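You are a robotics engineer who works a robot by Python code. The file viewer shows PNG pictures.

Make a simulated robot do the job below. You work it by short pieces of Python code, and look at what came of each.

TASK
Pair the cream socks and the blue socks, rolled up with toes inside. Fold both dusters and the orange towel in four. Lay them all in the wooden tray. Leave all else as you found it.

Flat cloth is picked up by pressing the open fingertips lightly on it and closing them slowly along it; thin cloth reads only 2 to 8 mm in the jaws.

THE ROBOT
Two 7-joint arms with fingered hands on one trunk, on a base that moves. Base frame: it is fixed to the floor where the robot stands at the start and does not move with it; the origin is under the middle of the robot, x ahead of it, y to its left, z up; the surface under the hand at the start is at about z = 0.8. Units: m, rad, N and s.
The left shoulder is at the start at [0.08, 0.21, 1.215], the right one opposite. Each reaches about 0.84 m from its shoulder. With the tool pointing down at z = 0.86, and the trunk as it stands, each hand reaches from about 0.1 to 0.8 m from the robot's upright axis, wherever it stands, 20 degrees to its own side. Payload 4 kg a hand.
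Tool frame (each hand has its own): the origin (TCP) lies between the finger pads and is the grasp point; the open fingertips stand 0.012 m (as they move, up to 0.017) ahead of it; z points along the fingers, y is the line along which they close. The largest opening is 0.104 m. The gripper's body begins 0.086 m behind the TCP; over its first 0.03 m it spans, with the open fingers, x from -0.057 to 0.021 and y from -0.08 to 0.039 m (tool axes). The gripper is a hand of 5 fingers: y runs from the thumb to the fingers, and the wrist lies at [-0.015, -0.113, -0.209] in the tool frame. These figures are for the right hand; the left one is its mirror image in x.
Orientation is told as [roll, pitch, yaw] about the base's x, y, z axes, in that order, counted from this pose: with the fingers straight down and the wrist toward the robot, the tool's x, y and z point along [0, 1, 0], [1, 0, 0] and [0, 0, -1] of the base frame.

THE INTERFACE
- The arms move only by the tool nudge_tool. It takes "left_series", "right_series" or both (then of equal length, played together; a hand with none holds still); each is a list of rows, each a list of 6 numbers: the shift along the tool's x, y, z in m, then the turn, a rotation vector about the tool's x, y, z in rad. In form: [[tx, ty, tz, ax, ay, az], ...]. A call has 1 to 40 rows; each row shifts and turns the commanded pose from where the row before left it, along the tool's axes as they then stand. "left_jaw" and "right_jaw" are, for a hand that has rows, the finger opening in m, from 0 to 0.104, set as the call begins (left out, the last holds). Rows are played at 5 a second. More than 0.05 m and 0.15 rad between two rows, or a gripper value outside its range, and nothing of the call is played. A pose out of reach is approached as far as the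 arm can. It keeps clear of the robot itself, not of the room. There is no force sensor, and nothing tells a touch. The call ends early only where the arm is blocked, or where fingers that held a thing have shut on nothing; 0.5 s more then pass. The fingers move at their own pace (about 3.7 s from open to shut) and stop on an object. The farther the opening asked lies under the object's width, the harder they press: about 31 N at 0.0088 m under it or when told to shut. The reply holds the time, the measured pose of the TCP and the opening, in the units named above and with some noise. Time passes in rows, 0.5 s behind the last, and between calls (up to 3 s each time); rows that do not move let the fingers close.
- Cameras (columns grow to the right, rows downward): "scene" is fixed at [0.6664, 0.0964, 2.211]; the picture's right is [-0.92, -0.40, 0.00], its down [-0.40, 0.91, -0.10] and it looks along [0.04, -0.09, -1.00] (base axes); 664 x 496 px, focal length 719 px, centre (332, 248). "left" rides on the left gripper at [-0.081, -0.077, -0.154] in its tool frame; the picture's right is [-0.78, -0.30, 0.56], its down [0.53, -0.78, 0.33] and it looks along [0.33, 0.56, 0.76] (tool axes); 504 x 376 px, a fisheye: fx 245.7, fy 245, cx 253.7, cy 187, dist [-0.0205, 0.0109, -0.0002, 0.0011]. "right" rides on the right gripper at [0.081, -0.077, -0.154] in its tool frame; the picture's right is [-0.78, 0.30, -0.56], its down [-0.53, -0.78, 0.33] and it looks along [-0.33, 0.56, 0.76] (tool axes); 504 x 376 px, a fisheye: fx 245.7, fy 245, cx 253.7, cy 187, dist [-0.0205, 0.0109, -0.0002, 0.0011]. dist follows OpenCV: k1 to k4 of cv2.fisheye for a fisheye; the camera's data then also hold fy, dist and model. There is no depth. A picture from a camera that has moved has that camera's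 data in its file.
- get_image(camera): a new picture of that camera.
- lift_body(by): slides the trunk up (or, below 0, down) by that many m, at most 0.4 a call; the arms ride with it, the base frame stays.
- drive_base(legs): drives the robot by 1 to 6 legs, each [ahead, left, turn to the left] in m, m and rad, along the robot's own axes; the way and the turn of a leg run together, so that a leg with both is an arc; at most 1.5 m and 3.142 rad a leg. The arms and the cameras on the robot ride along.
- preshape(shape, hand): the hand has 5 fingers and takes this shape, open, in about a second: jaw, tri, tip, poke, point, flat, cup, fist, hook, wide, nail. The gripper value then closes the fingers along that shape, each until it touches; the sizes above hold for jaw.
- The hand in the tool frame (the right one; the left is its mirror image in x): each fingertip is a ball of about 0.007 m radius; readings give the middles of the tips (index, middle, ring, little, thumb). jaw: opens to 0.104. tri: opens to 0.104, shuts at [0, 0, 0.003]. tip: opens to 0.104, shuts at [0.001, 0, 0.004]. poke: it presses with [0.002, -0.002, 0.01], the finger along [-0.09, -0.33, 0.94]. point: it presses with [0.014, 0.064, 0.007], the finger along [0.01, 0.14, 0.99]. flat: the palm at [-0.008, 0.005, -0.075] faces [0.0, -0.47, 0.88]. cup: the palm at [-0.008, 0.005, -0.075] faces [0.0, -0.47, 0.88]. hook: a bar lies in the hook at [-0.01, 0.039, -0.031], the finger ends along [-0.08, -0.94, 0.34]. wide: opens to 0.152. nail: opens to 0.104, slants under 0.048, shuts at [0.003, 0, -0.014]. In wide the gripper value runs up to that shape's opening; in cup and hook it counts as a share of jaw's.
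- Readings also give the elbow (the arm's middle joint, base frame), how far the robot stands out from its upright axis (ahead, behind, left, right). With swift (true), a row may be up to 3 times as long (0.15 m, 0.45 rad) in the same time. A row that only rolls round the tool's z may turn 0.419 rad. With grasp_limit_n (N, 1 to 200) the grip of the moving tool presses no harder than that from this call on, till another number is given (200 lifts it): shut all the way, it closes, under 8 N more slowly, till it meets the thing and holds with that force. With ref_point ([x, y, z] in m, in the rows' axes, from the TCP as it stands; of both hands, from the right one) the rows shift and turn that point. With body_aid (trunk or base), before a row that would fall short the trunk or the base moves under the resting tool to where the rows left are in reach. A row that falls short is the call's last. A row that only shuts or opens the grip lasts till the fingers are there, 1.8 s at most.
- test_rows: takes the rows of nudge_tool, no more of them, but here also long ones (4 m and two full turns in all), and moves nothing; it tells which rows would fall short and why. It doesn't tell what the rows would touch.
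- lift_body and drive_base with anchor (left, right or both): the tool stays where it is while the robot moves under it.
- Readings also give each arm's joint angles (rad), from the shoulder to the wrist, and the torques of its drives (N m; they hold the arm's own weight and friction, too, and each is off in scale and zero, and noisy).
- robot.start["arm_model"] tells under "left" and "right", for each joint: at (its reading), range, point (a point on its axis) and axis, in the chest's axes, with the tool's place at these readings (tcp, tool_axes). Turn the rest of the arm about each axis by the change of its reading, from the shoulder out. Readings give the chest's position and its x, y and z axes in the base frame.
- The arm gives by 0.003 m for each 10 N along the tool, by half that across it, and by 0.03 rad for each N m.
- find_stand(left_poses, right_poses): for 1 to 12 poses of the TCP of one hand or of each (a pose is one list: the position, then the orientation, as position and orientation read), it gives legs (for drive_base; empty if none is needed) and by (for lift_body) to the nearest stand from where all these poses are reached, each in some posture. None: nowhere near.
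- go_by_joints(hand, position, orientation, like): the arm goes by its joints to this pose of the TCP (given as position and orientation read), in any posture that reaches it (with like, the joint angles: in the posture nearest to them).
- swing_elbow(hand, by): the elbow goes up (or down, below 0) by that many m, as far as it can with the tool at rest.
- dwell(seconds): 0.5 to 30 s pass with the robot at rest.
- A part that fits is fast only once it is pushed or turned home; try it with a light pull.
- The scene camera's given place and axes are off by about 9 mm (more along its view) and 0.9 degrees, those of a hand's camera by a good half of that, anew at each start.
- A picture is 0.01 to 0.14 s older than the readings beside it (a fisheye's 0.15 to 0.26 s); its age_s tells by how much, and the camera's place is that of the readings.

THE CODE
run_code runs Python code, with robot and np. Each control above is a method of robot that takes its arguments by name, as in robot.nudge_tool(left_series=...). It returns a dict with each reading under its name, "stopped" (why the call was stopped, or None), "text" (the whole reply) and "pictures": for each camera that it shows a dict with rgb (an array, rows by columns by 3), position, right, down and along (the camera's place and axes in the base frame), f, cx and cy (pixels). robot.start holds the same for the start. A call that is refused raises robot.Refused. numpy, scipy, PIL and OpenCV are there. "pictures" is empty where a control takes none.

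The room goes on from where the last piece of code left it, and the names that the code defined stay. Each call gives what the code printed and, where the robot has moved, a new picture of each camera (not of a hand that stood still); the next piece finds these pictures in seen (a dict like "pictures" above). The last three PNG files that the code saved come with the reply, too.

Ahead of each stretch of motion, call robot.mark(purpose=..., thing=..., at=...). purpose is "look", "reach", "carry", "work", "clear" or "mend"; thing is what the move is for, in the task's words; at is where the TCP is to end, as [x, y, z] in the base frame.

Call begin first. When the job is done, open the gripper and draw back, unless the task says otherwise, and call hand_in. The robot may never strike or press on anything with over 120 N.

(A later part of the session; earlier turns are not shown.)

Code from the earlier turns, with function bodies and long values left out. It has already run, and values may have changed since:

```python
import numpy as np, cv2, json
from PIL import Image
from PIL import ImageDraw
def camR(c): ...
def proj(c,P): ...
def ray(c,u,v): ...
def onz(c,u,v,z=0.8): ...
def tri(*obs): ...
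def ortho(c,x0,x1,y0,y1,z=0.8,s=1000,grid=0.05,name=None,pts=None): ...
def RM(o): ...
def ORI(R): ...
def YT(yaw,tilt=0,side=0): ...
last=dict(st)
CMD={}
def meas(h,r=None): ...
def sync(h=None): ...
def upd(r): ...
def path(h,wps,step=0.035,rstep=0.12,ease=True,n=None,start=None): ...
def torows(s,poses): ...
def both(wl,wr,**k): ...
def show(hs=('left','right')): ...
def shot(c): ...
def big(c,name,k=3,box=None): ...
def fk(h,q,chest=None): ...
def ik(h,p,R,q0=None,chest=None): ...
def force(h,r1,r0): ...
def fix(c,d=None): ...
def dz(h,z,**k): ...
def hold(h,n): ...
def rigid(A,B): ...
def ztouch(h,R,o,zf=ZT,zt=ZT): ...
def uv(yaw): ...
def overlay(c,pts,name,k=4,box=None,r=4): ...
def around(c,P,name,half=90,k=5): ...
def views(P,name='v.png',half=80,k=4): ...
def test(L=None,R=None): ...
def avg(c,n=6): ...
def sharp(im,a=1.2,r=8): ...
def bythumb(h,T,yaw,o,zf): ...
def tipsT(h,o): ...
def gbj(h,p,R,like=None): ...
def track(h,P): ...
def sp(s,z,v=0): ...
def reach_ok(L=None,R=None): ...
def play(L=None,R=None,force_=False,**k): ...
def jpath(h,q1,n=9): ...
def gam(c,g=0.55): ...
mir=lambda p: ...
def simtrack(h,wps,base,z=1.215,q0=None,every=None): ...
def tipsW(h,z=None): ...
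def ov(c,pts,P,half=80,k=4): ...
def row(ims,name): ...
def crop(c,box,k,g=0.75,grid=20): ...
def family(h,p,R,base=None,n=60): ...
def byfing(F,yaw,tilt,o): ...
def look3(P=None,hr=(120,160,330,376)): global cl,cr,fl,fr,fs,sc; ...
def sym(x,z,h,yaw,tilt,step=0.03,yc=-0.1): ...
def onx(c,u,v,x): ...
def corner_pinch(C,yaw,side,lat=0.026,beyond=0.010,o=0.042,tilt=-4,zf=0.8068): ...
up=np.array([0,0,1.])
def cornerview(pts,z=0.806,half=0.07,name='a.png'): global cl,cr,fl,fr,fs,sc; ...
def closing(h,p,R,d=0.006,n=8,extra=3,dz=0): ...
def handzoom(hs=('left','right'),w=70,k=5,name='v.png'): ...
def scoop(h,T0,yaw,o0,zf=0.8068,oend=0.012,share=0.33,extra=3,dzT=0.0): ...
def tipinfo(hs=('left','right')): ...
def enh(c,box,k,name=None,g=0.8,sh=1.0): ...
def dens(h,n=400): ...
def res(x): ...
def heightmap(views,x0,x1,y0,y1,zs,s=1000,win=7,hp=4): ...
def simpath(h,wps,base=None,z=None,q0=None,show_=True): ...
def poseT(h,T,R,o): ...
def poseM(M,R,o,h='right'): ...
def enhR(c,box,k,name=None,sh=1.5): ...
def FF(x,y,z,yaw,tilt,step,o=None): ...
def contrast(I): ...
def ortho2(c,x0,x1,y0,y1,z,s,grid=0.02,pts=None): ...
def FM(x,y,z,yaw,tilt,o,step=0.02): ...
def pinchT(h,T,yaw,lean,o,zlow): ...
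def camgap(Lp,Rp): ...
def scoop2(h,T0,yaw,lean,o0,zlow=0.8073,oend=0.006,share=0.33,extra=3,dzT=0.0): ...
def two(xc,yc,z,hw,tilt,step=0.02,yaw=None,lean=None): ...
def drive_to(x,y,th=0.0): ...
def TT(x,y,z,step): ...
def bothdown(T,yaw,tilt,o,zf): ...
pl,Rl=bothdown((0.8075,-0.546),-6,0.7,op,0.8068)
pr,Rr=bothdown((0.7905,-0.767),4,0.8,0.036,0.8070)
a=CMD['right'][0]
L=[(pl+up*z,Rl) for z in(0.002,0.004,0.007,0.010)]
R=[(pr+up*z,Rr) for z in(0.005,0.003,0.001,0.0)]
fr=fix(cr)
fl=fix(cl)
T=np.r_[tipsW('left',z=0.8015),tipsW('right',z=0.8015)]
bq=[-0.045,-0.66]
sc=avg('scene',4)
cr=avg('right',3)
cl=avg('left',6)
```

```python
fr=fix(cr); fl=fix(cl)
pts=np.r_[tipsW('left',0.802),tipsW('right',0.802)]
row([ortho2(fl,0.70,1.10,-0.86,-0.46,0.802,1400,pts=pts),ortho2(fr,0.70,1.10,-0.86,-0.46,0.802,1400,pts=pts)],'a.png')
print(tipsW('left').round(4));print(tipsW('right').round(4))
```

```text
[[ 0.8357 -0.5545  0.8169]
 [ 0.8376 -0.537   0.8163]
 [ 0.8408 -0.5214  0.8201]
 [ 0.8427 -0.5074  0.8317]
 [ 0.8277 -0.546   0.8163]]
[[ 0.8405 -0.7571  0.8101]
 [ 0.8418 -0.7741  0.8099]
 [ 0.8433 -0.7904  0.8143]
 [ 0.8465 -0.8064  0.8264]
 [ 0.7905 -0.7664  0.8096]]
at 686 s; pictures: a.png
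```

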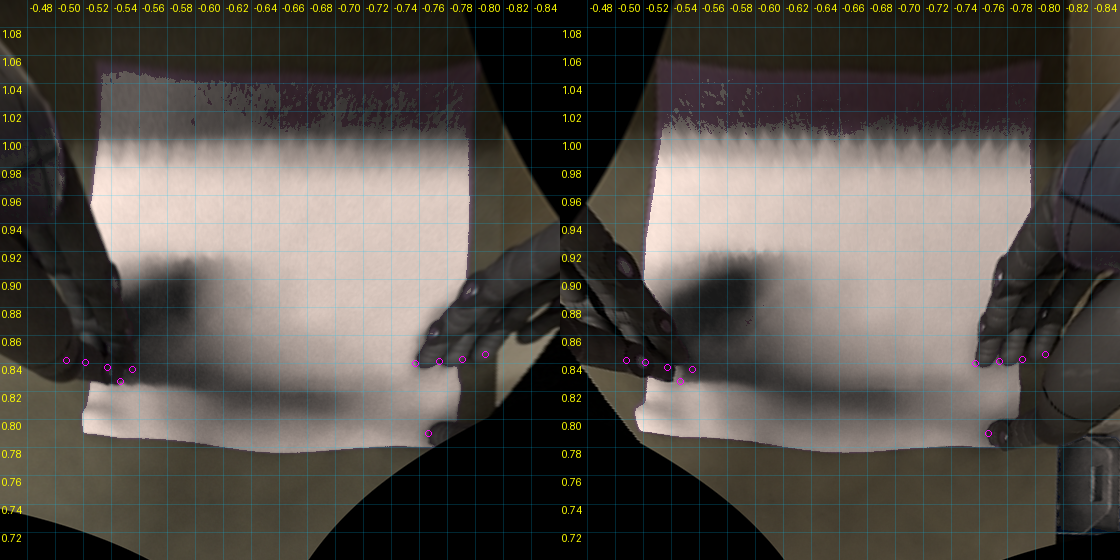

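```python
yL,yR=-0.548,-0.764
def pair(xl,xr,z,t,o,step=0.02,yw=6): return FM(xl,yL,z,-yw,t,o,step),FM(xr,yR,z,yw,t,o,step)
for bx in (-0.04,-0.08):
  print('=== base',bx)
  for i,h in enumerate(('left','right')):
    w1=[pair(0.816,0.809,0.8072,-6,0.036)[i],pair(0.72,0.713,0.8072,-4,0.036)[i]]
    q,*_=simpath(h,w1,show_=False)
    d=0.127-bx
    w2=[pair(0.72-d,0.713-d,0.8072,-4,0.036)[i],pair(0.47,0.464,0.8072,0,0.036)[i],pair(0.443,0.437,0.8075,30,0.038)[i],pair(0.443,0.437,0.8078,40,0.018)[i],pair(0.47,0.464,0.86,30,0.0)[i],pair(0.50,0.495,0.895,18,0.0)[i]]
    q,*_=simpath(h,w2,base=(bx,-0.69),q0=q)
    w3=[pair(0.61,0.605,0.895,18,0.0)[i],pair(0.655,0.65,0.86,-3,0.0)[i],pair(0.67,0.665,0.818,-20,0.0)[i]]
    q,*_=simpath(h,w3,base=(bx+0.11,-0.69),q0=q)
print(camgap(*[w[:2] for w in pair(0.816,0.809,0.8072,-6,0.036)]),camgap(*[w[:2] for w in pair(0.443,0.437,0.8078,40,0.018)]))
```

```text
=== base -0.04
left shelf clearance 0.148 joint margin 0.71 err 0.0
l [ 0.528 -0.545  0.813] [ 0.66  0.76 -1.33  1.36  0.44 -1.09  0.56] 0.0 elbow [ 0.19 -0.34  1.01] wrist [ 0.43 -0.52  1.03]
l [ 0.445 -0.545  0.811] [ 1.06  0.53 -1.61  1.72  0.2  -1.12  0.58] 0.0 elbow [ 0.1  -0.34  0.97] wrist [ 0.33 -0.52  1.02]
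l [ 0.419 -0.545  0.798] [ 1.82  0.53 -2.49  1.74 -0.89 -0.55  1.39] 0.0 elbow [-0.01 -0.32  0.98] wrist [ 0.22 -0.51  0.92]
l [ 0.428 -0.546  0.801] [ 1.69  0.57 -2.52  1.63 -1.37 -0.64  1.93] 0.0 elbow [ 0.01 -0.31  0.99] wrist [ 0.21 -0.51  0.89]
l [ 0.462 -0.547  0.86 ] [ 1.35  0.7  -2.15  1.84 -0.54 -0.76  1.32] 0.0 elbow [ 0.07 -0.28  1.01] wrist [ 0.26 -0.51  0.98]
l [ 0.492 -0.547  0.897] [ 1.    0.94 -1.82  1.85  0.07 -0.97  1.12] 0.0 elbow [ 0.16 -0.26  1.06] wrist [ 0.32 -0.51  1.06]
left shelf clearance 0.397 joint margin 0.05 err 0.0
l [ 0.602 -0.547  0.897] [ 1.    0.94 -1.82  1.85  0.07 -0.97  1.12] 0.0 elbow [ 0.27 -0.26  1.06] wrist [ 0.43 -0.51  1.06]
l [ 0.648 -0.547  0.864] [ 0.67  1.13 -1.62  1.43  0.71 -1.03  0.83] 0.0 elbow [ 0.35 -0.3   1.1 ] wrist [ 0.55 -0.52  1.08]
l [ 0.665 -0.547  0.824] [ 0.42  1.16 -1.52  0.97  1.05 -1.12  0.52] 0.0 elbow [ 0.39 -0.35  1.11] wrist [ 0.63 -0.53  1.06]
left shelf clearance 0.203 joint margin 0.72 err 0.0
right shelf clearance 0.16 joint margin 0.75 err 0.0
r [ 0.521 -0.767  0.813] [ 0.45  0.76 -1.28  1.34  0.35 -1.14  0.72] 0.0 elbow [ 0.22 -1.01  1.01] wrist [ 0.42 -0.79  1.03]
r [ 0.439 -0.767  0.811] [ 0.77  0.52 -1.53  1.68  0.08 -1.21  0.77] 0.0 elbow [ 0.13 -1.02  0.97] wrist [ 0.33 -0.79  1.02]
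r [ 0.413 -0.767  0.798] [ 1.33  0.52 -2.38  1.7  -0.89 -0.89  1.56] 0.0 elbow [ 0.07 -1.06  0.98] wrist [ 0.21 -0.8   0.92]
r [ 0.422 -0.766  0.801] [ 1.31  0.51 -2.44  1.6  -1.2  -0.93  1.85] 0.0 elbow [ 0.07 -1.06  0.98] wrist [ 0.2  -0.8   0.89]
r [ 0.456 -0.765  0.86 ] [ 1.12  0.55 -2.06  1.8  -0.61 -0.92  1.3 ] 0.0 elbow [ 0.1  -1.06  0.98] wrist [ 0.26 -0.8   0.98]
r [ 0.487 -0.765  0.897] [ 0.77  0.73 -1.65  1.81 -0.06 -1.13  1.04] 0.0 elbow [ 0.17 -1.06  1.01] wrist [ 0.32 -0.8   1.06]
right shelf clearance 0.404 joint margin 0.13 err 0.0
r [ 0.597 -0.765  0.897] [ 0.77  0.73 -1.65  1.81 -0.06 -1.13  1.04] 0.0 elbow [ 0.28 -1.06  1.01] wrist [ 0.43 -0.8   1.06]
r [ 0.643 -0.765  0.864] [ 0.47  0.95 -1.38  1.4   0.51 -1.19  0.82] 0.0 elbow [ 0.36 -1.03  1.05] wrist [ 0.54 -0.79  1.08]
r [ 0.66  -0.765  0.824] [ 0.23  1.05 -1.26  0.93  0.82 -1.23  0.58] 0.0 elbow [ 0.4  -0.98  1.07] wrist [ 0.63 -0.78  1.06]
right shelf clearance 0.208 joint margin 0.76 err 0.0
=== base -0.08
left shelf clearance 0.148 joint margin 0.71 err 0.0
l [ 0.488 -0.545  0.813] [ 0.66  0.76 -1.33  1.36  0.44 -1.09  0.56] 0.0 elbow [ 0.15 -0.34  1.01] wrist [ 0.39 -0.52  1.03]
l [ 0.445 -0.545  0.811] [ 0.87  0.61 -1.46  1.58  0.27 -1.08  0.58] 0.0 elbow [ 0.1  -0.34  0.98] wrist [ 0.33 -0.52  1.02]
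l [ 0.419 -0.545  0.798] [ 1.8   0.39 -2.31  1.65 -0.7  -0.44  1.1 ] 0.0 elbow [-0.04 -0.36  0.96] wrist [ 0.22 -0.51  0.92]
l [ 0.428 -0.546  0.801] [ 1.79  0.4  -2.36  1.55 -1.4  -0.41  1.8 ] 0.0 elbow [-0.04 -0.36  0.96] wrist [ 0.21 -0.51  0.89]
l [ 0.462 -0.547  0.86 ] [ 1.22  0.64 -1.94  1.73 -0.44 -0.69  1.19] 0.0 elbow [ 0.05 -0.3   0.99] wrist [ 0.26 -0.51  0.98]
l [ 0.492 -0.547  0.897] [ 0.9   0.93 -1.69  1.71  0.15 -0.91  1.03] 0.0 elbow [ 0.14 -0.28  1.05] wrist [ 0.32 -0.51  1.06]
left shelf clearance 0.434 joint margin 0.05 err 0.0
l [ 0.602 -0.547  0.897] [ 0.9   0.93 -1.69  1.71  0.15 -0.91  1.03] 0.0 elbow [ 0.25 -0.28  1.05] wrist [ 0.43 -0.51  1.06]
l [ 0.648 -0.547  0.864] [ 0.57  1.13 -1.53  1.25  0.76 -0.99  0.71] 0.0 elbow [ 0.33 -0.32  1.1 ] wrist [ 0.55 -0.52  1.08]
l [ 0.665 -0.547  0.824] [ 0.27  1.17 -1.41  0.7   1.08 -1.09  0.37] 0.0 elbow [ 0.37 -0.39  1.11] wrist [ 0.63 -0.53  1.06]
left shelf clearance 0.203 joint margin 0.67 err 0.0
right shelf clearance 0.16 joint margin 0.75 err 0.0
r [ 0.481 -0.767  0.813] [ 0.45  0.76 -1.28  1.34  0.35 -1.14  0.72] 0.0 elbow [ 0.18 -1.01  1.01] wrist [ 0.38 -0.79  1.03]
r [ 0.439 -0.767  0.811] [ 0.62  0.61 -1.4   1.54  0.17 -1.16  0.77] 0.0 elbow [ 0.13 -1.01  0.98] wrist [ 0.33 -0.79  1.02]
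r [ 0.413 -0.767  0.798] [ 1.29  0.42 -2.18  1.62 -0.83 -0.75  1.41] 0.0 elbow [ 0.02 -1.03  0.96] wrist [ 0.21 -0.8   0.92]
r [ 0.422 -0.766  0.801] [ 1.29  0.42 -2.24  1.51 -1.22 -0.75  1.78] 0.0 elbow [ 0.02 -1.03  0.96] wrist [ 0.2  -0.8   0.89]
r [ 0.456 -0.765  0.86 ] [ 0.97  0.53 -1.83  1.7  -0.53 -0.85  1.22] 0.0 elbow [ 0.07 -1.04  0.97] wrist [ 0.26 -0.8   0.98]
r [ 0.487 -0.765  0.897] [ 0.67  0.79 -1.54  1.67  0.02 -1.06  1.02] 0.0 elbow [ 0.16 -1.05  1.02] wrist [ 0.32 -0.8   1.06]
right shelf clearance 0.439 joint margin 0.33 err 0.0
r [ 0.597 -0.765  0.897] [ 0.67  0.79 -1.54  1.67  0.02 -1.06  1.02] 0.0 elbow [ 0.27 -1.05  1.02] wrist [ 0.43 -0.8   1.06]
r [ 0.643 -0.765  0.864] [ 0.37  1.01 -1.33  1.21  0.57 -1.12  0.75] 0.0 elbow [ 0.34 -1.01  1.07] wrist [ 0.54 -0.79  1.08]
r [ 0.66  -0.765  0.824] [ 0.1   1.12 -1.2   0.66  0.88 -1.16  0.45] 0.0 elbow [ 0.38 -0.94  1.09] wrist [ 0.63 -0.78  1.06]
right shelf clearance 0.208 joint margin 0.62 err 0.0
0.022500432007306066 0.04204160897165154
at 686 s; pictures: none, as the robot has not moved
```

```python
for bx,by in ((-0.07,-0.66),(-0.07,-0.65),(-0.10,-0.66)):
  print('=== base',bx,by)
  for i,h in enumerate(('left','right')):
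    w1=[pair(0.816,0.809,0.8072,-6,0.036)[i],pair(0.76,0.753,0.8072,-4,0.036)[i]]
    q,*_=simpath(h,w1,show_=False)
    w2=[pair(0.47,0.464,0.8072,0,0.036)[i],pair(0.443,0.437,0.8075,30,0.038)[i],pair(0.443,0.437,0.8078,40,0.018)[i]]
    q,*_=simpath(h,w2,base=(bx,by),q0=q)
# what the scene camera sees of the floor behind
fs=fix(sc); print(proj(fs,np.array([[-0.37,-0.66,0],[-0.37,-0.3,0],[-0.2,-0.66,0]])))
```

```text
=== base -0.07 -0.66
left shelf clearance 0.148 joint margin 0.71 err 0.0
l [ 0.445 -0.545  0.811] [ 0.79  0.59 -1.46  1.59  0.21 -1.12  0.67] 0.0 elbow [ 0.11 -0.32  0.98] wrist [ 0.33 -0.52  1.02]
l [ 0.419 -0.545  0.798] [ 1.58  0.43 -2.3   1.66 -0.82 -0.6   1.33] 0.0 elbow [-0.   -0.31  0.96] wrist [ 0.22 -0.51  0.92]
l [ 0.428 -0.546  0.801] [ 1.61  0.43 -2.37  1.56 -1.32 -0.59  1.8 ] 0.0 elbow [-0.01 -0.31  0.96] wrist [ 0.21 -0.51  0.89]
left shelf clearance 0.408 joint margin 0.2 err 0.0
right shelf clearance 0.16 joint margin 0.75 err 0.0
r [ 0.439 -0.767  0.811] [ 0.78  0.57 -1.46  1.61  0.18 -1.14  0.68] 0.0 elbow [ 0.11 -1.    0.98] wrist [ 0.33 -0.79  1.02]
r [ 0.413 -0.767  0.798] [ 1.53  0.45 -2.32  1.67 -0.84 -0.66  1.39] 0.0 elbow [ 0.   -1.01  0.97] wrist [ 0.21 -0.8   0.92]
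r [ 0.422 -0.766  0.801] [ 1.54  0.45 -2.38  1.56 -1.29 -0.66  1.81] 0.0 elbow [ 0.   -1.01  0.97] wrist [ 0.2  -0.8   0.89]
right shelf clearance 0.414 joint margin 0.19 err 0.0
=== base -0.07 -0.65
left shelf clearance 0.148 joint margin 0.71 err 0.0
l [ 0.445 -0.545  0.811] [ 0.75  0.59 -1.45  1.59  0.19 -1.13  0.7 ] 0.0 elbow [ 0.12 -0.31  0.98] wrist [ 0.33 -0.52  1.02]
l [ 0.419 -0.545  0.798] [ 1.51  0.44 -2.28  1.65 -0.83 -0.65  1.37] 0.0 elbow [ 0.01 -0.3   0.96] wrist [ 0.22 -0.51  0.92]
l [ 0.428 -0.546  0.801] [ 1.52  0.43 -2.34  1.55 -1.29 -0.64  1.8 ] 0.0 elbow [ 0.   -0.3   0.96] wrist [ 0.21 -0.51  0.89]
left shelf clearance 0.405 joint margin 0.22 err 0.0
right shelf clearance 0.16 joint margin 0.75 err 0.0
r [ 0.439 -0.767  0.811] [ 0.82  0.57 -1.47  1.62  0.19 -1.13  0.65] 0.0 elbow [ 0.11 -0.99  0.98] wrist [ 0.33 -0.79  1.02]
r [ 0.413 -0.767  0.798] [ 1.61  0.45 -2.34  1.68 -0.84 -0.61  1.35] 0.0 elbow [-0.01 -1.    0.97] wrist [ 0.21 -0.8   0.92]
r [ 0.422 -0.766  0.801] [ 1.63  0.44 -2.4   1.57 -1.32 -0.61  1.81] 0.0 elbow [-0.01 -1.    0.96] wrist [ 0.2  -0.8   0.89]
right shelf clearance 0.411 joint margin 0.16 err 0.0
=== base -0.1 -0.66
left shelf clearance 0.148 joint margin 0.71 err 0.0
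l [ 0.445 -0.545  0.811] [ 0.69  0.66 -1.38  1.48  0.27 -1.08  0.67] 0.0 elbow [ 0.11 -0.32  0.99] wrist [ 0.33 -0.52  1.02]
l [ 0.419 -0.545  0.798] [ 1.51  0.34 -2.11  1.59 -0.72 -0.52  1.15] 0.0 elbow [-0.03 -0.34  0.95] wrist [ 0.22 -0.51  0.92]
l [ 0.428 -0.546  0.801] [ 1.59  0.31 -2.2   1.48 -1.33 -0.45  1.71] 0.0 elbow [-0.04 -0.35  0.95] wrist [ 0.21 -0.51  0.89]
left shelf clearance 0.433 joint margin 0.26 err 0.0
right shelf clearance 0.16 joint margin 0.75 err 0.0
r [ 0.439 -0.767  0.811] [ 0.67  0.64 -1.38  1.5   0.24 -1.1   0.68] 0.0 elbow [ 0.11 -1.    0.99] wrist [ 0.33 -0.79  1.02]
r [ 0.413 -0.767  0.798] [ 1.48  0.35 -2.14  1.6  -0.76 -0.56  1.22] 0.0 elbow [-0.02 -0.99  0.95] wrist [ 0.21 -0.8   0.92]
r [ 0.422 -0.766  0.801] [ 1.53  0.34 -2.22  1.49 -1.31 -0.52  1.73] 0.0 elbow [-0.03 -0.98  0.95] wrist [ 0.2  -0.8   0.89]
right shelf clearance 0.44 joint margin 0.33 err 0.0
[[742.82303697 230.94445543]
 [700.59511242 338.33355076]
 [691.25634875 208.80797684]]
at 686 s; pictures: none, as the robot has not moved
```

```python
robot.mark(purpose='reach',thing='purple duster',at=[0.79,-0.656,0.813])
a=[pair(0.835,0.836,0.8145,-3,0.036,0.008),pair(0.819,0.812,0.8135,-6,0.036,0.01),pair(0.816,0.809,0.8072,-6,0.036,0.004)]
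a[0]=(FM(0.838,yL,0.8155,-6,-3,0.02,0.008),a[0][1])
L,R=both([w[0] for w in a],[w[1] for w in a]); print(len(L))
play(L,R,lj=0.036,rj=0.036)
robot.mark(purpose='work',thing='purple duster',at=[0.73,-0.656,0.813])
w=pair(0.756,0.749,0.8072,-6,0.036,0.015)
L,R=both([w[0]],[w[1]]); play(L,R)
tipinfo()
cr=avg('right',3); cl=avg('left',6); fr=fix(cr); fl=fix(cl)
pts=np.r_[tipsW('left',0.802),tipsW('right',0.802)]
row([ortho2(fl,0.66,1.06,-0.86,-0.46,0.802,1400,pts=pts),ortho2(fr,0.66,1.06,-0.86,-0.46,0.802,1400,pts=pts)],'a.png')
```

```text
8
t 688.0 rows 8 wall 5
l p [ 0.7912 -0.5456  0.8146] err mm [-0.5 -0.2  0.8] rot err [ 0.1 -0.1 -0. ] open 0.0364 elbow [0.433, -0.384, 1.059] 
   q [0.319, 0.993, -1.162, 0.838, 0.677, -0.941, 0.4] tau [0.45, 13.04, 2.84, 3.06, -0.16, 0.44, -0.24]
r p [ 0.785  -0.7665  0.8154] err mm [0.3 0.1 1.6] rot err [-0.  -0.6  0.1] open 0.0374 elbow [0.446, -0.965, 1.055] 
   q [0.199, 0.979, -1.138, 0.848, 0.572, -0.977, 0.562] tau [-1.04, 12.41, 2.13, 3.73, -0.11, 0.15, -0.05]
t 689.9 rows 7 wall 5
l p [ 0.7315 -0.545   0.8154] err mm [-0.2  0.4  1.6] rot err [ 0.1 -0.3  0.1] open 0.0356 elbow [0.39, -0.353, 1.031] 
   q [0.513, 0.866, -1.251, 1.178, 0.546, -1.054, 0.518] tau [0.24, 10.42, 2.35, 2.95, 0.16, 0.07, -0.22]
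r p [ 0.7258 -0.7667  0.8154] err mm [ 1.1 -0.1  1.6] rot err [-0.  -0.7  0.1] open 0.0374 elbow [0.41, -0.9951, 1.027] 
   q [0.363, 0.85, -1.223, 1.175, 0.447, -1.1, 0.674] tau [-0.9, 10.22, 1.53, 3.36, 0.12, -0.23, -0.1]
left open 0.0356 tips [[-0.0076, 0.0268, 0.0054], [0.0113, 0.0248, 0.004], [0.0284, 0.0251, 0.0009], [0.0002, -0.0258, 0.0027]] idx-thumb 0.0532 mid-thumb 0.0518 z [0.8074 0.809  0.8121 0.8238 0.8153]
right open 0.0374 tips [[0.0058, 0.0261, 0.0037], [-0.0109, 0.0248, 0.0039], [-0.0272, 0.0252, -0.0006], [-0.0013, -0.0269, 0.0017]] idx-thumb 0.0535 mid-thumb 0.0526 z [0.8093 0.8093 0.8137 0.8256 0.8162]
at 690 s; pictures: scene, right, left, a.png
```

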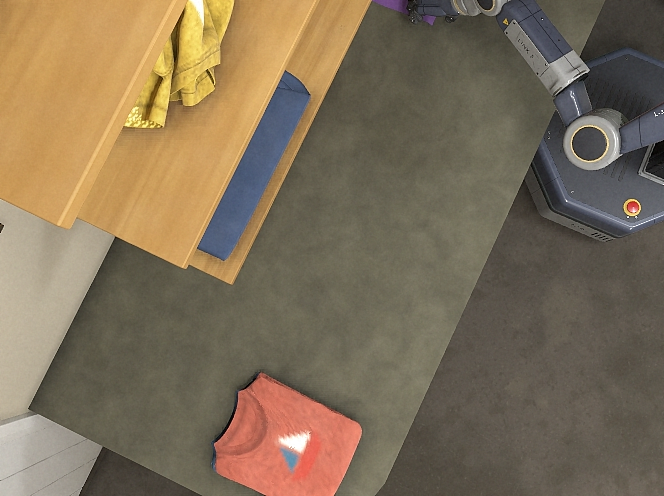

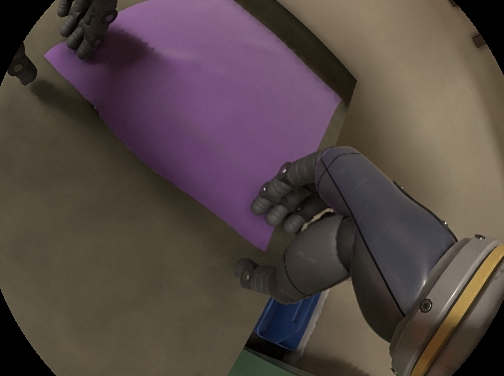

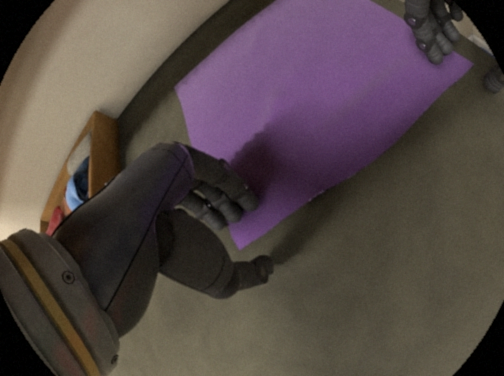

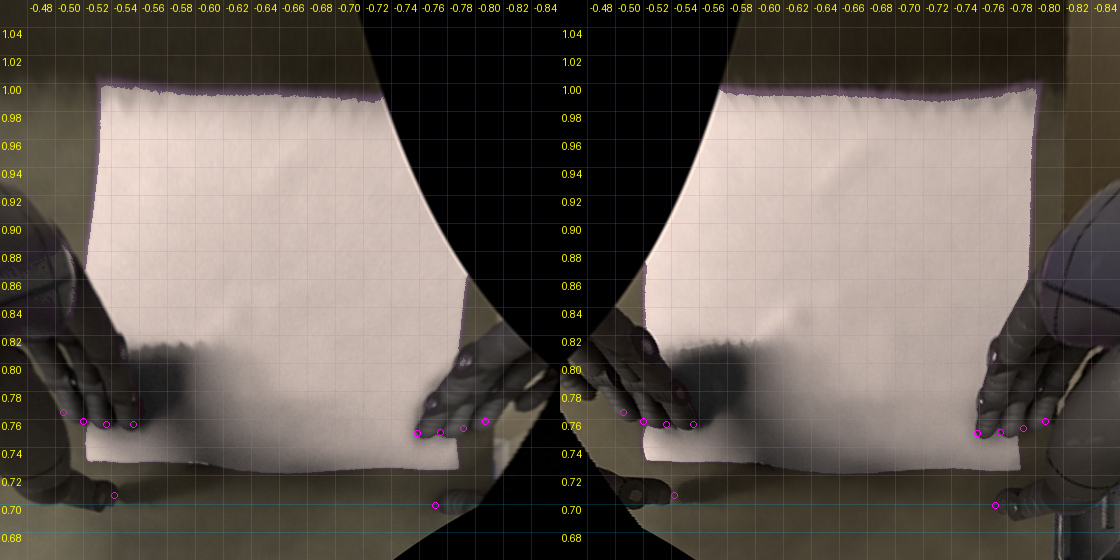

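```python
robot.mark(purpose='work',thing='purple duster',at=[0.53,-0.626,0.813])
drive_to(-0.07,-0.66)
tipinfo(); print(tipsW('left').round(4)[:2],tipsW('right').round(4)[:2], last['chest position'])
cr=avg('right',3); cl=avg('left',6); fr=fix(cr); fl=fix(cl)
pts=np.r_[tipsW('left',0.802),tipsW('right',0.802)]
row([ortho2(fl,0.40,0.84,-0.86,-0.44,0.8012,1400,pts=pts),ortho2(fr,0.40,0.84,-0.86,-0.44,0.8012,1400,pts=pts)],'a.png')
```

```text
None [-0.0657, -0.663, 0.013] [ 0.5355 -0.5149  0.8146] [ 0.5288 -0.7365  0.8152]
left open 0.0374 tips [[-0.0063, 0.0252, 0.0038], [0.0113, 0.0248, 0.004], [0.0284, 0.0251, 0.0009], [0.0002, -0.0258, 0.0027]] idx-thumb 0.0514 mid-thumb 0.0518 z [0.8082 0.8081 0.8112 0.8229 0.8146]
right open 0.0371 tips [[0.0066, 0.0244, 0.0041], [-0.0109, 0.0248, 0.0039], [-0.0272, 0.0252, -0.0006], [-0.0013, -0.0269, 0.0017]] idx-thumb 0.052 mid-thumb 0.0526 z [0.8087 0.8089 0.8134 0.8252 0.8161]
[[ 0.5594 -0.5236  0.8082]
 [ 0.5608 -0.5061  0.8081]] [[ 0.5518 -0.7274  0.8087]
 [ 0.5541 -0.7447  0.8089]] [-0.0655, -0.6625, 1.2298]
at 692 s; pictures: scene, right, left, a.png
```

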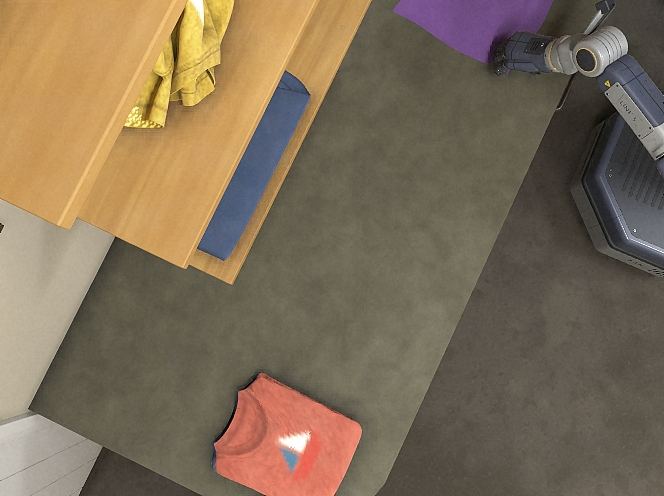

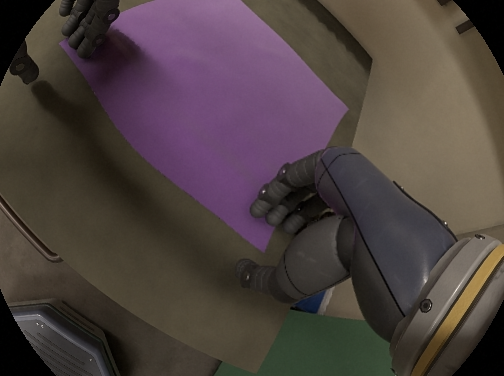

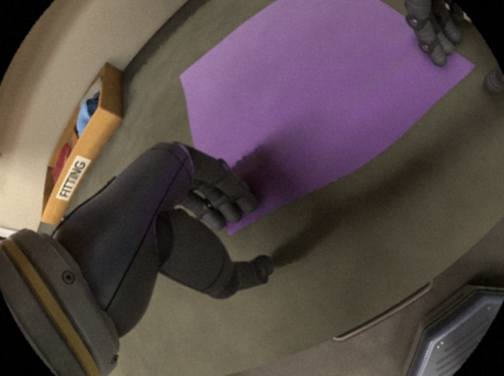

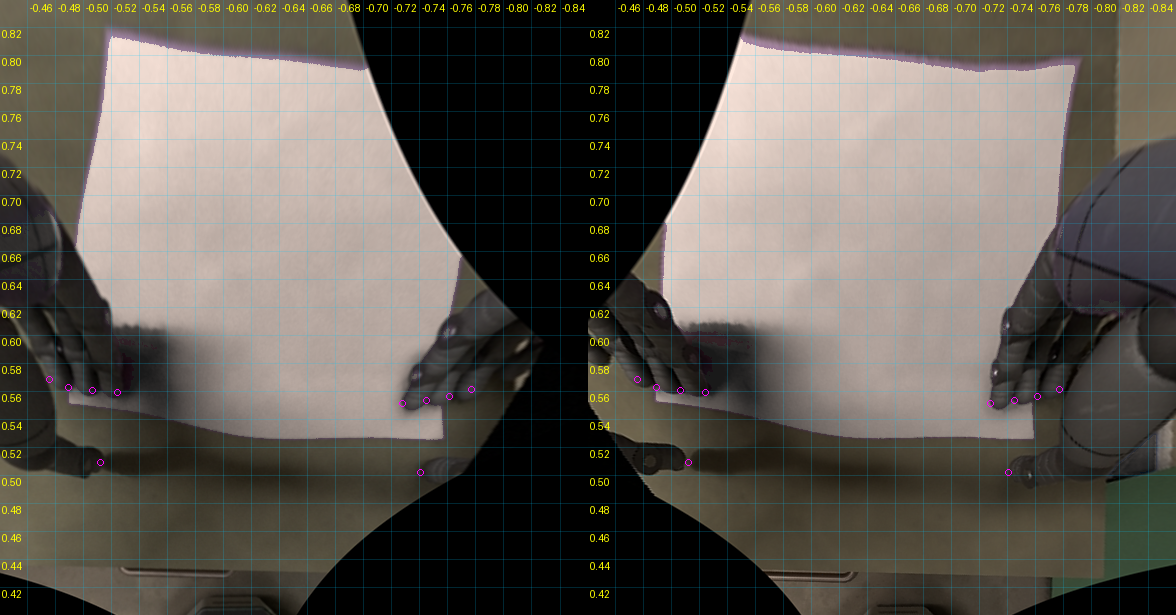

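```python
def o3(c,x0,x1,y0,y1,z,s,pts=None,g=0.7):
    I=ortho(c,x0,x1,y0,y1,z=z,s=s,grid=0); a=np.array(I).astype(float); hi=np.percentile(a,99.5); I=Image.fromarray(np.uint8(np.clip(a/hi,0,1)**g*255))
    d=ImageDraw.Draw(I,'RGBA'); W,H=I.size; grid=0.02
    for x in np.arange(np.ceil(x0/grid)*grid,x1,grid):
        d.line([(0,(x1-x)*s),(W,(x1-x)*s)],fill=(0,200,255,50)); d.text((2,(x1-x)*s),f'{x:.2f}',fill=(255,255,0,255))
    for y in np.arange(np.ceil(y0/grid)*grid,y1,grid):
        d.line([((y1-y)*s,0),((y1-y)*s,H)],fill=(0,200,255,50)); d.text(((y1-y)*s+2,2),f'{y:.2f}',fill=(255,255,0,255))
    if pts is not None:
        for p in pts:
            a_,b_=(y1-p[1])*s,(x1-p[0])*s; d.ellipse([a_-3,b_-3,a_+3,b_+3],outline=(0,255,0,255))
    return I
o3(fl,0.40,0.59,-0.83,-0.45,0.8005,3000,pts).save('a.png'); o3(fr,0.40,0.59,-0.83,-0.45,0.8005,3000,pts).save('b.png')
```

```text
at 692 s; pictures: a.png, b.png
```

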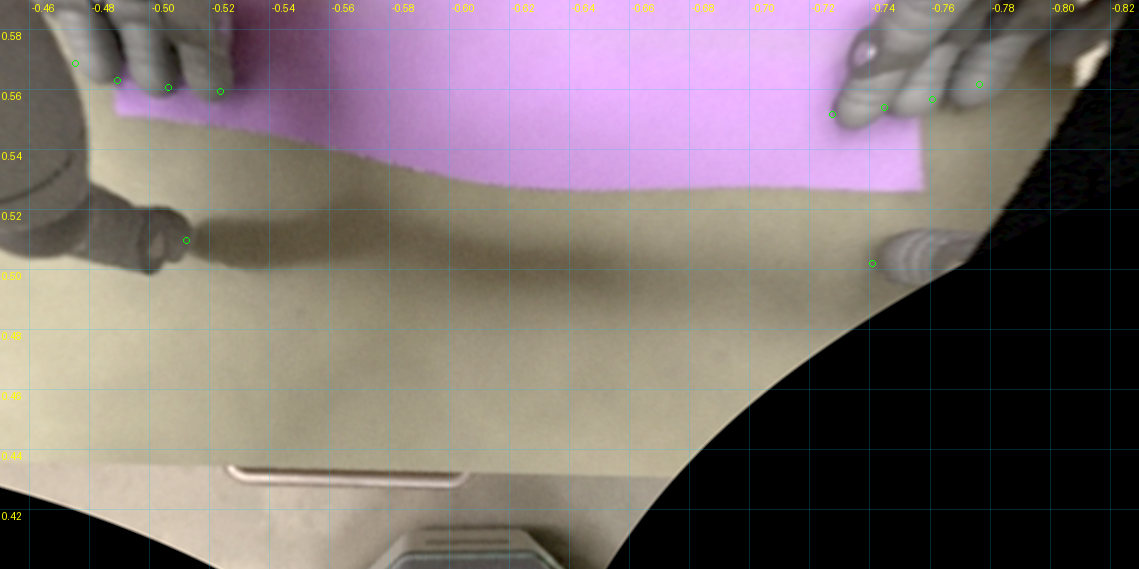

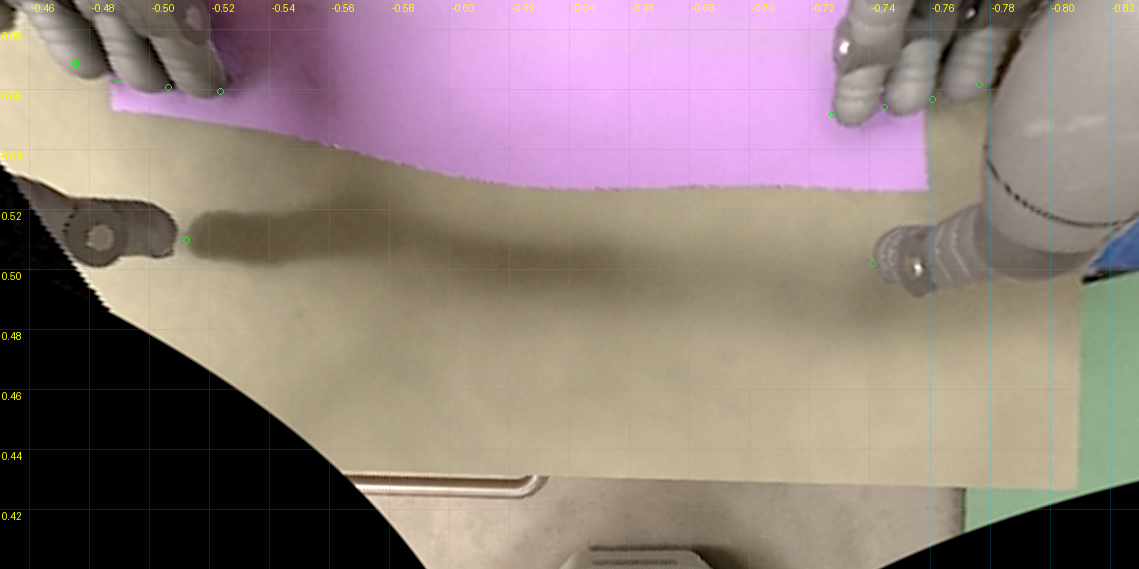

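```python
def Fof(h,o=0.036):
    p,R=CMD[h]; return p+R@np.array([0,o/2+0.007,0.004])
FL,FR=Fof('left'),Fof('right'); print(FL,FR)
robot.mark(purpose='mend',thing='purple duster',at=[0.552,-0.514,0.813])
L=path('left',[FM(FL[0]+0.001,FL[1],0.8125,-6,-6,0.036,0.005),FM(0.576,FL[1]-0.001,0.8125,-6,-6,0.036,0.012),FM(0.5765,FL[1]-0.001,0.8066,-6,-6,0.036,0.004)],ease=False)
play(L,None,quiet=True)
yL,yR=-0.544,-0.765; eL,eR=0.4335,0.428
robot.mark(purpose='work',thing='purple duster',at=[0.416,-0.655,0.80])
def ed(d,z,t,o,step=0.015,dy=0): return FM(eL+d,yL+dy,z,-6,t,o,step),FM(eR+d,yR+dy,z,6,t,o,step)
a=[ed(0.055,0.8068,-4,0.036,0.014,0.004),ed(0.035,0.8068,8,0.036,0.008,0.001),ed(0.022,0.807,18,0.036,0.006),ed(0.0105,0.8072,28,0.036,0.006)]
L,R=both([w[0] for w in a],[w[1] for w in a],rstep=0.07); print(len(L))
for h,P,e in (('left',L,eL),('right',R,eR)):
    T=np.array([p+R_@np.array([0,-0.025,0.003]) for p,R_ in P]); d=np.hypot(np.maximum(e-T[:,0],0),np.maximum(T[:,2]-0.8005,0))-0.007; print(h,'thumb clearance',d.min().round(4))
play(L,R)
tipinfo(); print(tipsW('left').round(4)[[0,1,4]],tipsW('right').round(4)[[0,1,4]])
cr=avg('right',3); cl=avg('left',6); fr=fix(cr); fl=fix(cl)
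pts=np.r_[tipsW('left',0.802),tipsW('right',0.802)]
row([ortho2(fl,0.38,0.74,-0.84,-0.48,0.8012,1500,pts=pts),ortho2(fr,0.38,0.74,-0.84,-0.48,0.8012,1500,pts=pts)],'a.png')
```

```text
[ 0.55983241 -0.51735792  0.80805076] [ 0.55314686 -0.73386832  0.80877312]
17
left thumb clearance 0.0011
right thumb clearance 0.0013
t 697.6 rows 17 wall 12
l p [ 0.4209 -0.5411  0.7993] err mm [0.7 0.4 0.3] rot err [0.2 0.2 0.2] open 0.0367 elbow [-0.013, -0.324, 0.959] 
   q [1.609, 0.401, -2.264, 1.676, -0.684, -0.585, 1.15] tau [0.37, 2.26, 1.85, 5.34, -0.33, 0.36, -0.2]
r p [ 0.4142 -0.7671  0.7999] err mm [-0.5  0.4  0.9] rot err [ 0.4 -0.2 -0. ] open 0.0382 elbow [-0.001, -1.008, 0.963] 
   q [1.583, 0.428, -2.314, 1.693, -0.761, -0.653, 1.276] tau [-0.27, 1.78, 0.9, 5.76, -0.36, 0.25, -0.04]
left open 0.0367 tips [[-0.0063, 0.0252, 0.0038], [0.0113, 0.0248, 0.004], [0.0284, 0.0251, 0.0009], [0.0002, -0.0258, 0.0027]] idx-thumb 0.0514 mid-thumb 0.0518 z [0.8077 0.8074 0.8103 0.8226 0.7849]
right open 0.0382 tips [[0.0064, 0.0251, 0.0033], [-0.0114, 0.025, 0.0041], [-0.0272, 0.0252, -0.0006], [-0.0013, -0.0269, 0.0017]] idx-thumb 0.0526 mid-thumb 0.0529 z [0.8089 0.808  0.8122 0.8238 0.7857]
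[[ 0.4442 -0.5498  0.8077]
 [ 0.4457 -0.5323  0.8074]
 [ 0.3995 -0.5387  0.7849]] [[ 0.4371 -0.7583  0.8089]
 [ 0.4392 -0.776   0.808 ]
 [ 0.3915 -0.7707  0.7857]]
at 698 s; pictures: scene, right, left, a.png
```

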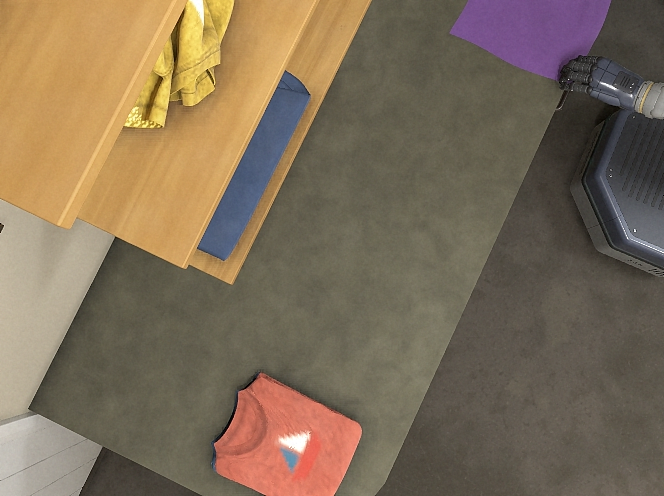

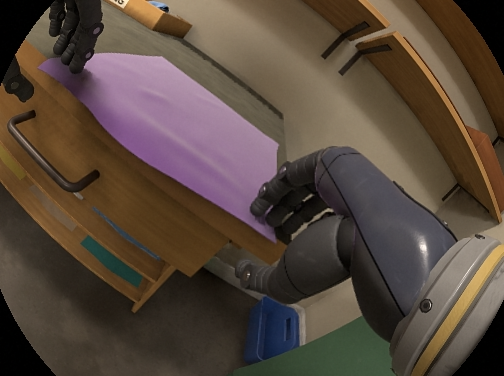

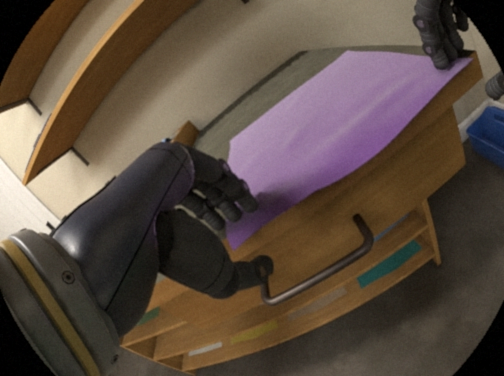

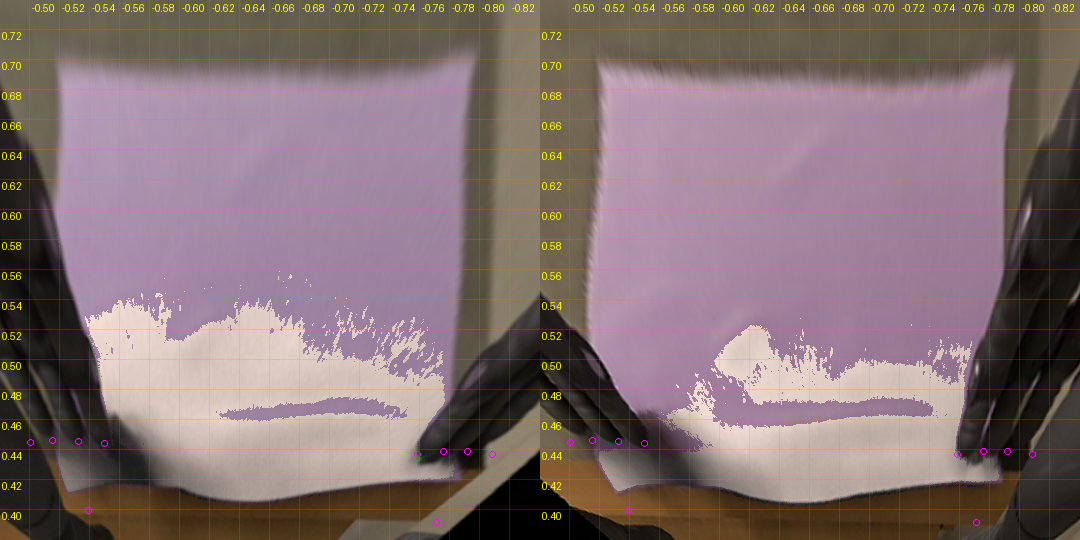

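```python
cl=avg('left',10); fl=fix(cl)
row([crop(cl,(200,170,300,290),5,g=0.7,grid=10),crop(cr,(20,30,120,150),5,g=0.7,grid=10)],'a.png')
row([crop(cl,(400,10,500,130),5,g=0.7,grid=10),crop(cr,(215,175,315,295),5,g=0.7,grid=10)],'b.png')
```

```text
at 698 s; pictures: a.png, b.png
```

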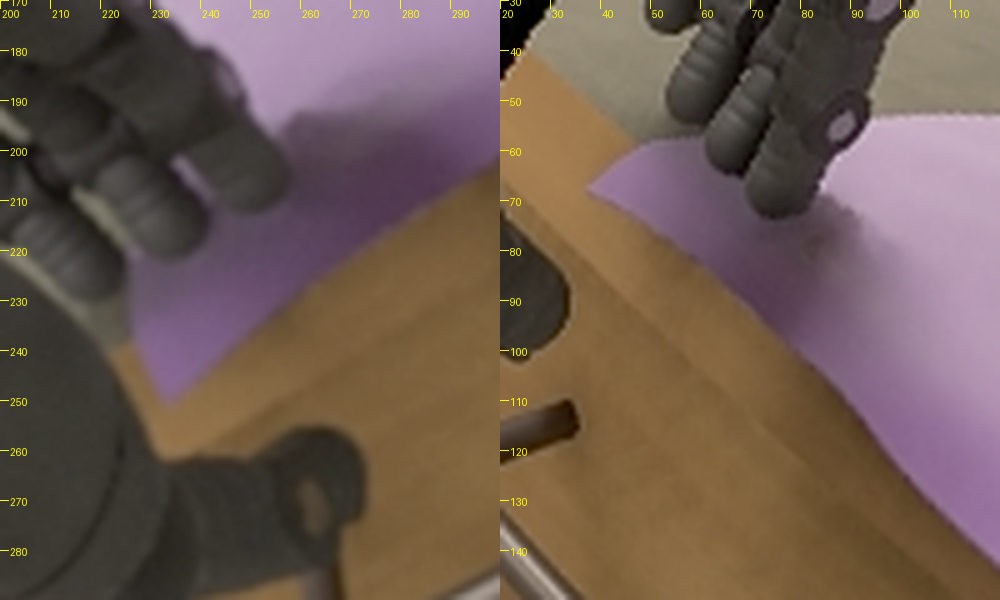

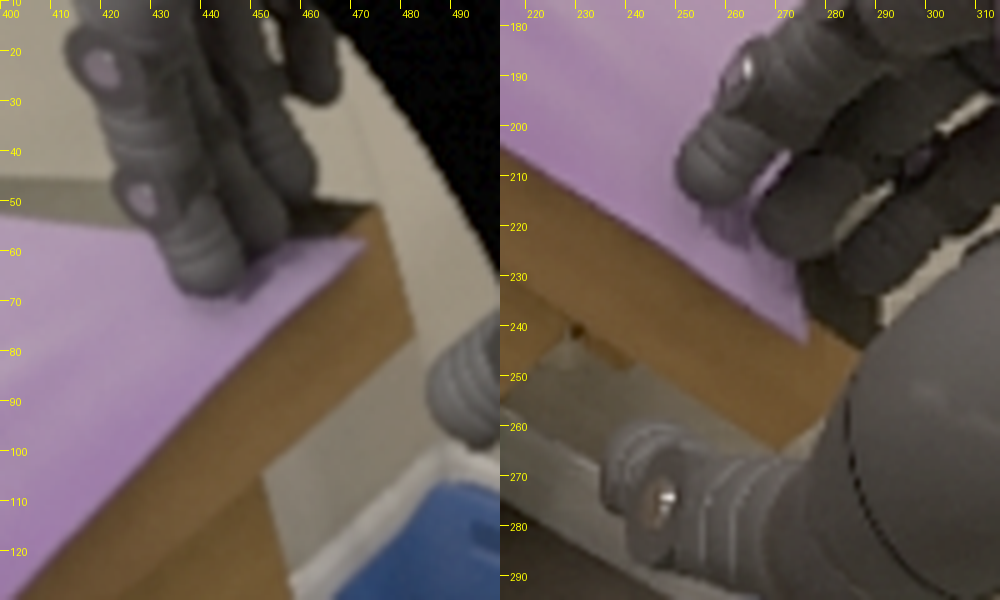

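```python
print('left corner',tri([(fl,233.8,251),(fr,37.2,67.8)]))
print('right corner',tri([(fl,473.4,58),(fr,276.5,244.2)]))
print('counter corner',tri([(fl,475.4,51),(fr,291,248)]))
print('left hem on edge',onz(fl,226,236.5,0.8008),onz(fr,48,58.5,0.8008))
print('right hem on edge',onz(fl,466,57.5,0.8008),onz(fr,275.5,237.5,0.8008))
print('edge',onz(fr,287,245,0.8005),onz(fl,222,240,0.8005),onz(fr,30,44,0.8005))
# hem profile near the fingers
for u,v in ((255,231),(270,220),(290,207)): print('L hem',onz(fl,u,v,0.8008).round(4),onz(fl,u,v,0.797).round(4))
for u,v in ((265,236),(250,226),(230,214)): print('R hem',onz(fr,u,v,0.8008).round(4),onz(fr,u,v,0.797).round(4))
```

```text
Traceback (most recent call last):
  File "code254", line 1, in <module>
    print('left corner',tri([(fl,233.8,251),(fr,37.2,67.8)]))
                        ~~~^^^^^^^^^^^^^^^^^^^^^^^^^^^^^^^^^
  File "code2", line 27, in tri
    for c,u,v in obs:
        ^^^^^
ValueError: not enough values to unpack (expected 3, got 2)
at 698 s; pictures: none, as the robot has not moved
```

```python
def tri2(obs):
    A=np.zeros((3,3));b=np.zeros(3)
    for c,u,v in obs:
        d=ray(c,u,v); M=np.eye(3)-np.outer(d,d); A+=M; b+=M@np.array(c['position'])
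    P=np.linalg.solve(A,b); return P.round(4),[np.round(proj(c,P)-[u,v],1) for c,u,v in obs]
print('left corner',tri2([(fl,233.8,251),(fr,37.2,67.8)]))
print('right corner',tri2([(fl,473.4,58),(fr,276.5,244.2)]))
print('counter corner',tri2([(fl,475.4,51),(fr,291,248)]))
print('left hem on edge',onz(fl,226,236.5,0.8008),onz(fr,48,58.5,0.8008))
print('right hem on edge',onz(fl,466,57.5,0.8008),onz(fr,275.5,237.5,0.8008))
print('edge',onz(fr,287,245,0.8005),onz(fl,222,240,0.8005),onz(fr,30,44,0.8005))
for u,v in ((255,231),(270,220),(290,207)): print('L hem',onz(fl,u,v,0.8008).round(4),onz(fl,u,v,0.797).round(4))
for u,v in ((265,236),(250,226),(230,214)): print('R hem',onz(fr,u,v,0.8008).round(4),onz(fr,u,v,0.797).round(4))
```

```text
left corner (array([ 0.4207, -0.5191,  0.7942]), [array([-0.1, -0.1]), array([-0.1,  0.1])])
right corner (array([ 0.4221, -0.7907,  0.7993]), [array([0.4, 0.6]), array([ 0.4, -0.6])])
counter corner (array([ 0.4322, -0.8096,  0.7974]), [array([0.1, 0.2]), array([ 0.1, -0.2])])
left hem on edge [ 0.43561234 -0.51651151  0.8008    ] [ 0.43480896 -0.51530607  0.8008    ]
right hem on edge [ 0.42933433 -0.78795611  0.8008    ] [ 0.42634965 -0.78763623  0.8008    ]
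edge [ 0.42727537 -0.80131798  0.8005    ] [ 0.43512805 -0.5115115   0.8005    ] [ 0.43447536 -0.4774424   0.8005    ]
L hem [ 0.4178 -0.5465  0.8008] [ 0.4234 -0.544   0.797 ]
L hem [ 0.4185 -0.5609  0.8008] [ 0.4241 -0.559   0.797 ]
L hem [ 0.4173 -0.5789  0.8008] [ 0.4229 -0.5777  0.797 ]
R hem [ 0.4191 -0.7764  0.8008] [ 0.425  -0.7793  0.797 ]
R hem [ 0.4188 -0.761   0.8008] [ 0.4247 -0.7633  0.797 ]
R hem [ 0.4166 -0.742   0.8008] [ 0.4224 -0.7435  0.797 ]
at 698 s; pictures: none, as the robot has not moved
```

```python
import linecache
robot.mark(purpose='work',thing='purple duster',at=[0.42,-0.655,0.797])
def ed2(dl,dr,z,t,o,step=0.006): return FM(eL+dl,yL,z,-6,t,o,step),FM(eR+dr,yR,z,6,t,o,step)
a=[ed2(0.0105,0.0105,0.8125,30,0.036,0.006),ed2(0.016,0.0215,0.8125,36,0.036,0.008),ed2(0.016,0.0215,0.8066,37,0.036,0.004),ed2(0.016,0.0215,0.8066,37,0.036,0.004),ed2(0.0095,0.0095,0.8066,37,0.036,0.004)]
L=[];R=[]
seq=[a[0],ed2(0.0135,0.017,0.8128,33,0.036),a[1],ed2(0.016,0.0215,0.809,37,0.036),a[2],ed2(0.0155,0.0205,0.8064,37,0.036),ed2(0.0135,0.0165,0.8064,37,0.036),ed2(0.011,0.012,0.8064,37,0.036),ed2(0.0095,0.0095,0.8066,37,0.036)]
L=[w[0][:2] for w in seq]; R=[w[1][:2] for w in seq]
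play(L,R); tipinfo(); print(tipsW('left').round(4)[[0,1,4]],tipsW('right').round(4)[[0,1,4]])
cr=avg('right',3); cl=avg('left',10); fr=fix(cr); fl=fix(cl)
row([crop(cl,(200,170,300,290),5,g=0.7,grid=10),crop(cr,(20,30,120,150),5,g=0.7,grid=10)],'a.png')
row([crop(cl,(400,10,500,130),5,g=0.7,grid=10),crop(cr,(215,175,315,295),5,g=0.7,grid=10)],'b.png')
```

```text
t 699.8 rows 9 wall 6
l p [ 0.4219 -0.5414  0.7948] err mm [1.2 0.3 0.1] rot err [-0.  -0.1 -0. ] open 0.0371 elbow [0.001, -0.299, 0.972] 
   q [1.517, 0.487, -2.346, 1.58, -1.187, -0.627, 1.747] tau [1.01, 3.16, 1.24, 4.83, -0.49, -0.27, -0.14]
r p [ 0.4156 -0.7676  0.7956] err mm [ 0.4 -0.3  0.9] rot err [-0.1 -0.1 -0.1] open 0.0374 elbow [0.015, -1.028, 0.973] 
   q [1.487, 0.497, -2.384, 1.599, -1.168, -0.717, 1.752] tau [-0.52, 2.42, 1.08, 5.28, -0.32, -0.13, -0.1]
left open 0.0371 tips [[-0.0063, 0.0252, 0.0038], [0.0113, 0.0258, 0.0044], [0.0284, 0.0251, 0.0009], [0.0002, -0.0258, 0.0027]] idx-thumb 0.0514 mid-thumb 0.0528 z [0.807  0.8068 0.8092 0.8208 0.7771]
right open 0.0374 tips [[0.0064, 0.0251, 0.0033], [-0.011, 0.0265, 0.0038], [-0.0272, 0.0252, -0.0006], [-0.0013, -0.0269, 0.0017]] idx-thumb 0.0526 mid-thumb 0.0543 z [0.8081 0.8086 0.8113 0.8223 0.778 ]
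[[ 0.4435 -0.55    0.807 ]
 [ 0.4462 -0.5326  0.8068]
 [ 0.4031 -0.5392  0.7771]] [[ 0.4368 -0.7589  0.8081]
 [ 0.44   -0.7761  0.8086]
 [ 0.3954 -0.771   0.778 ]]
at 700 s; pictures: scene, right, left, a.png, b.png
```

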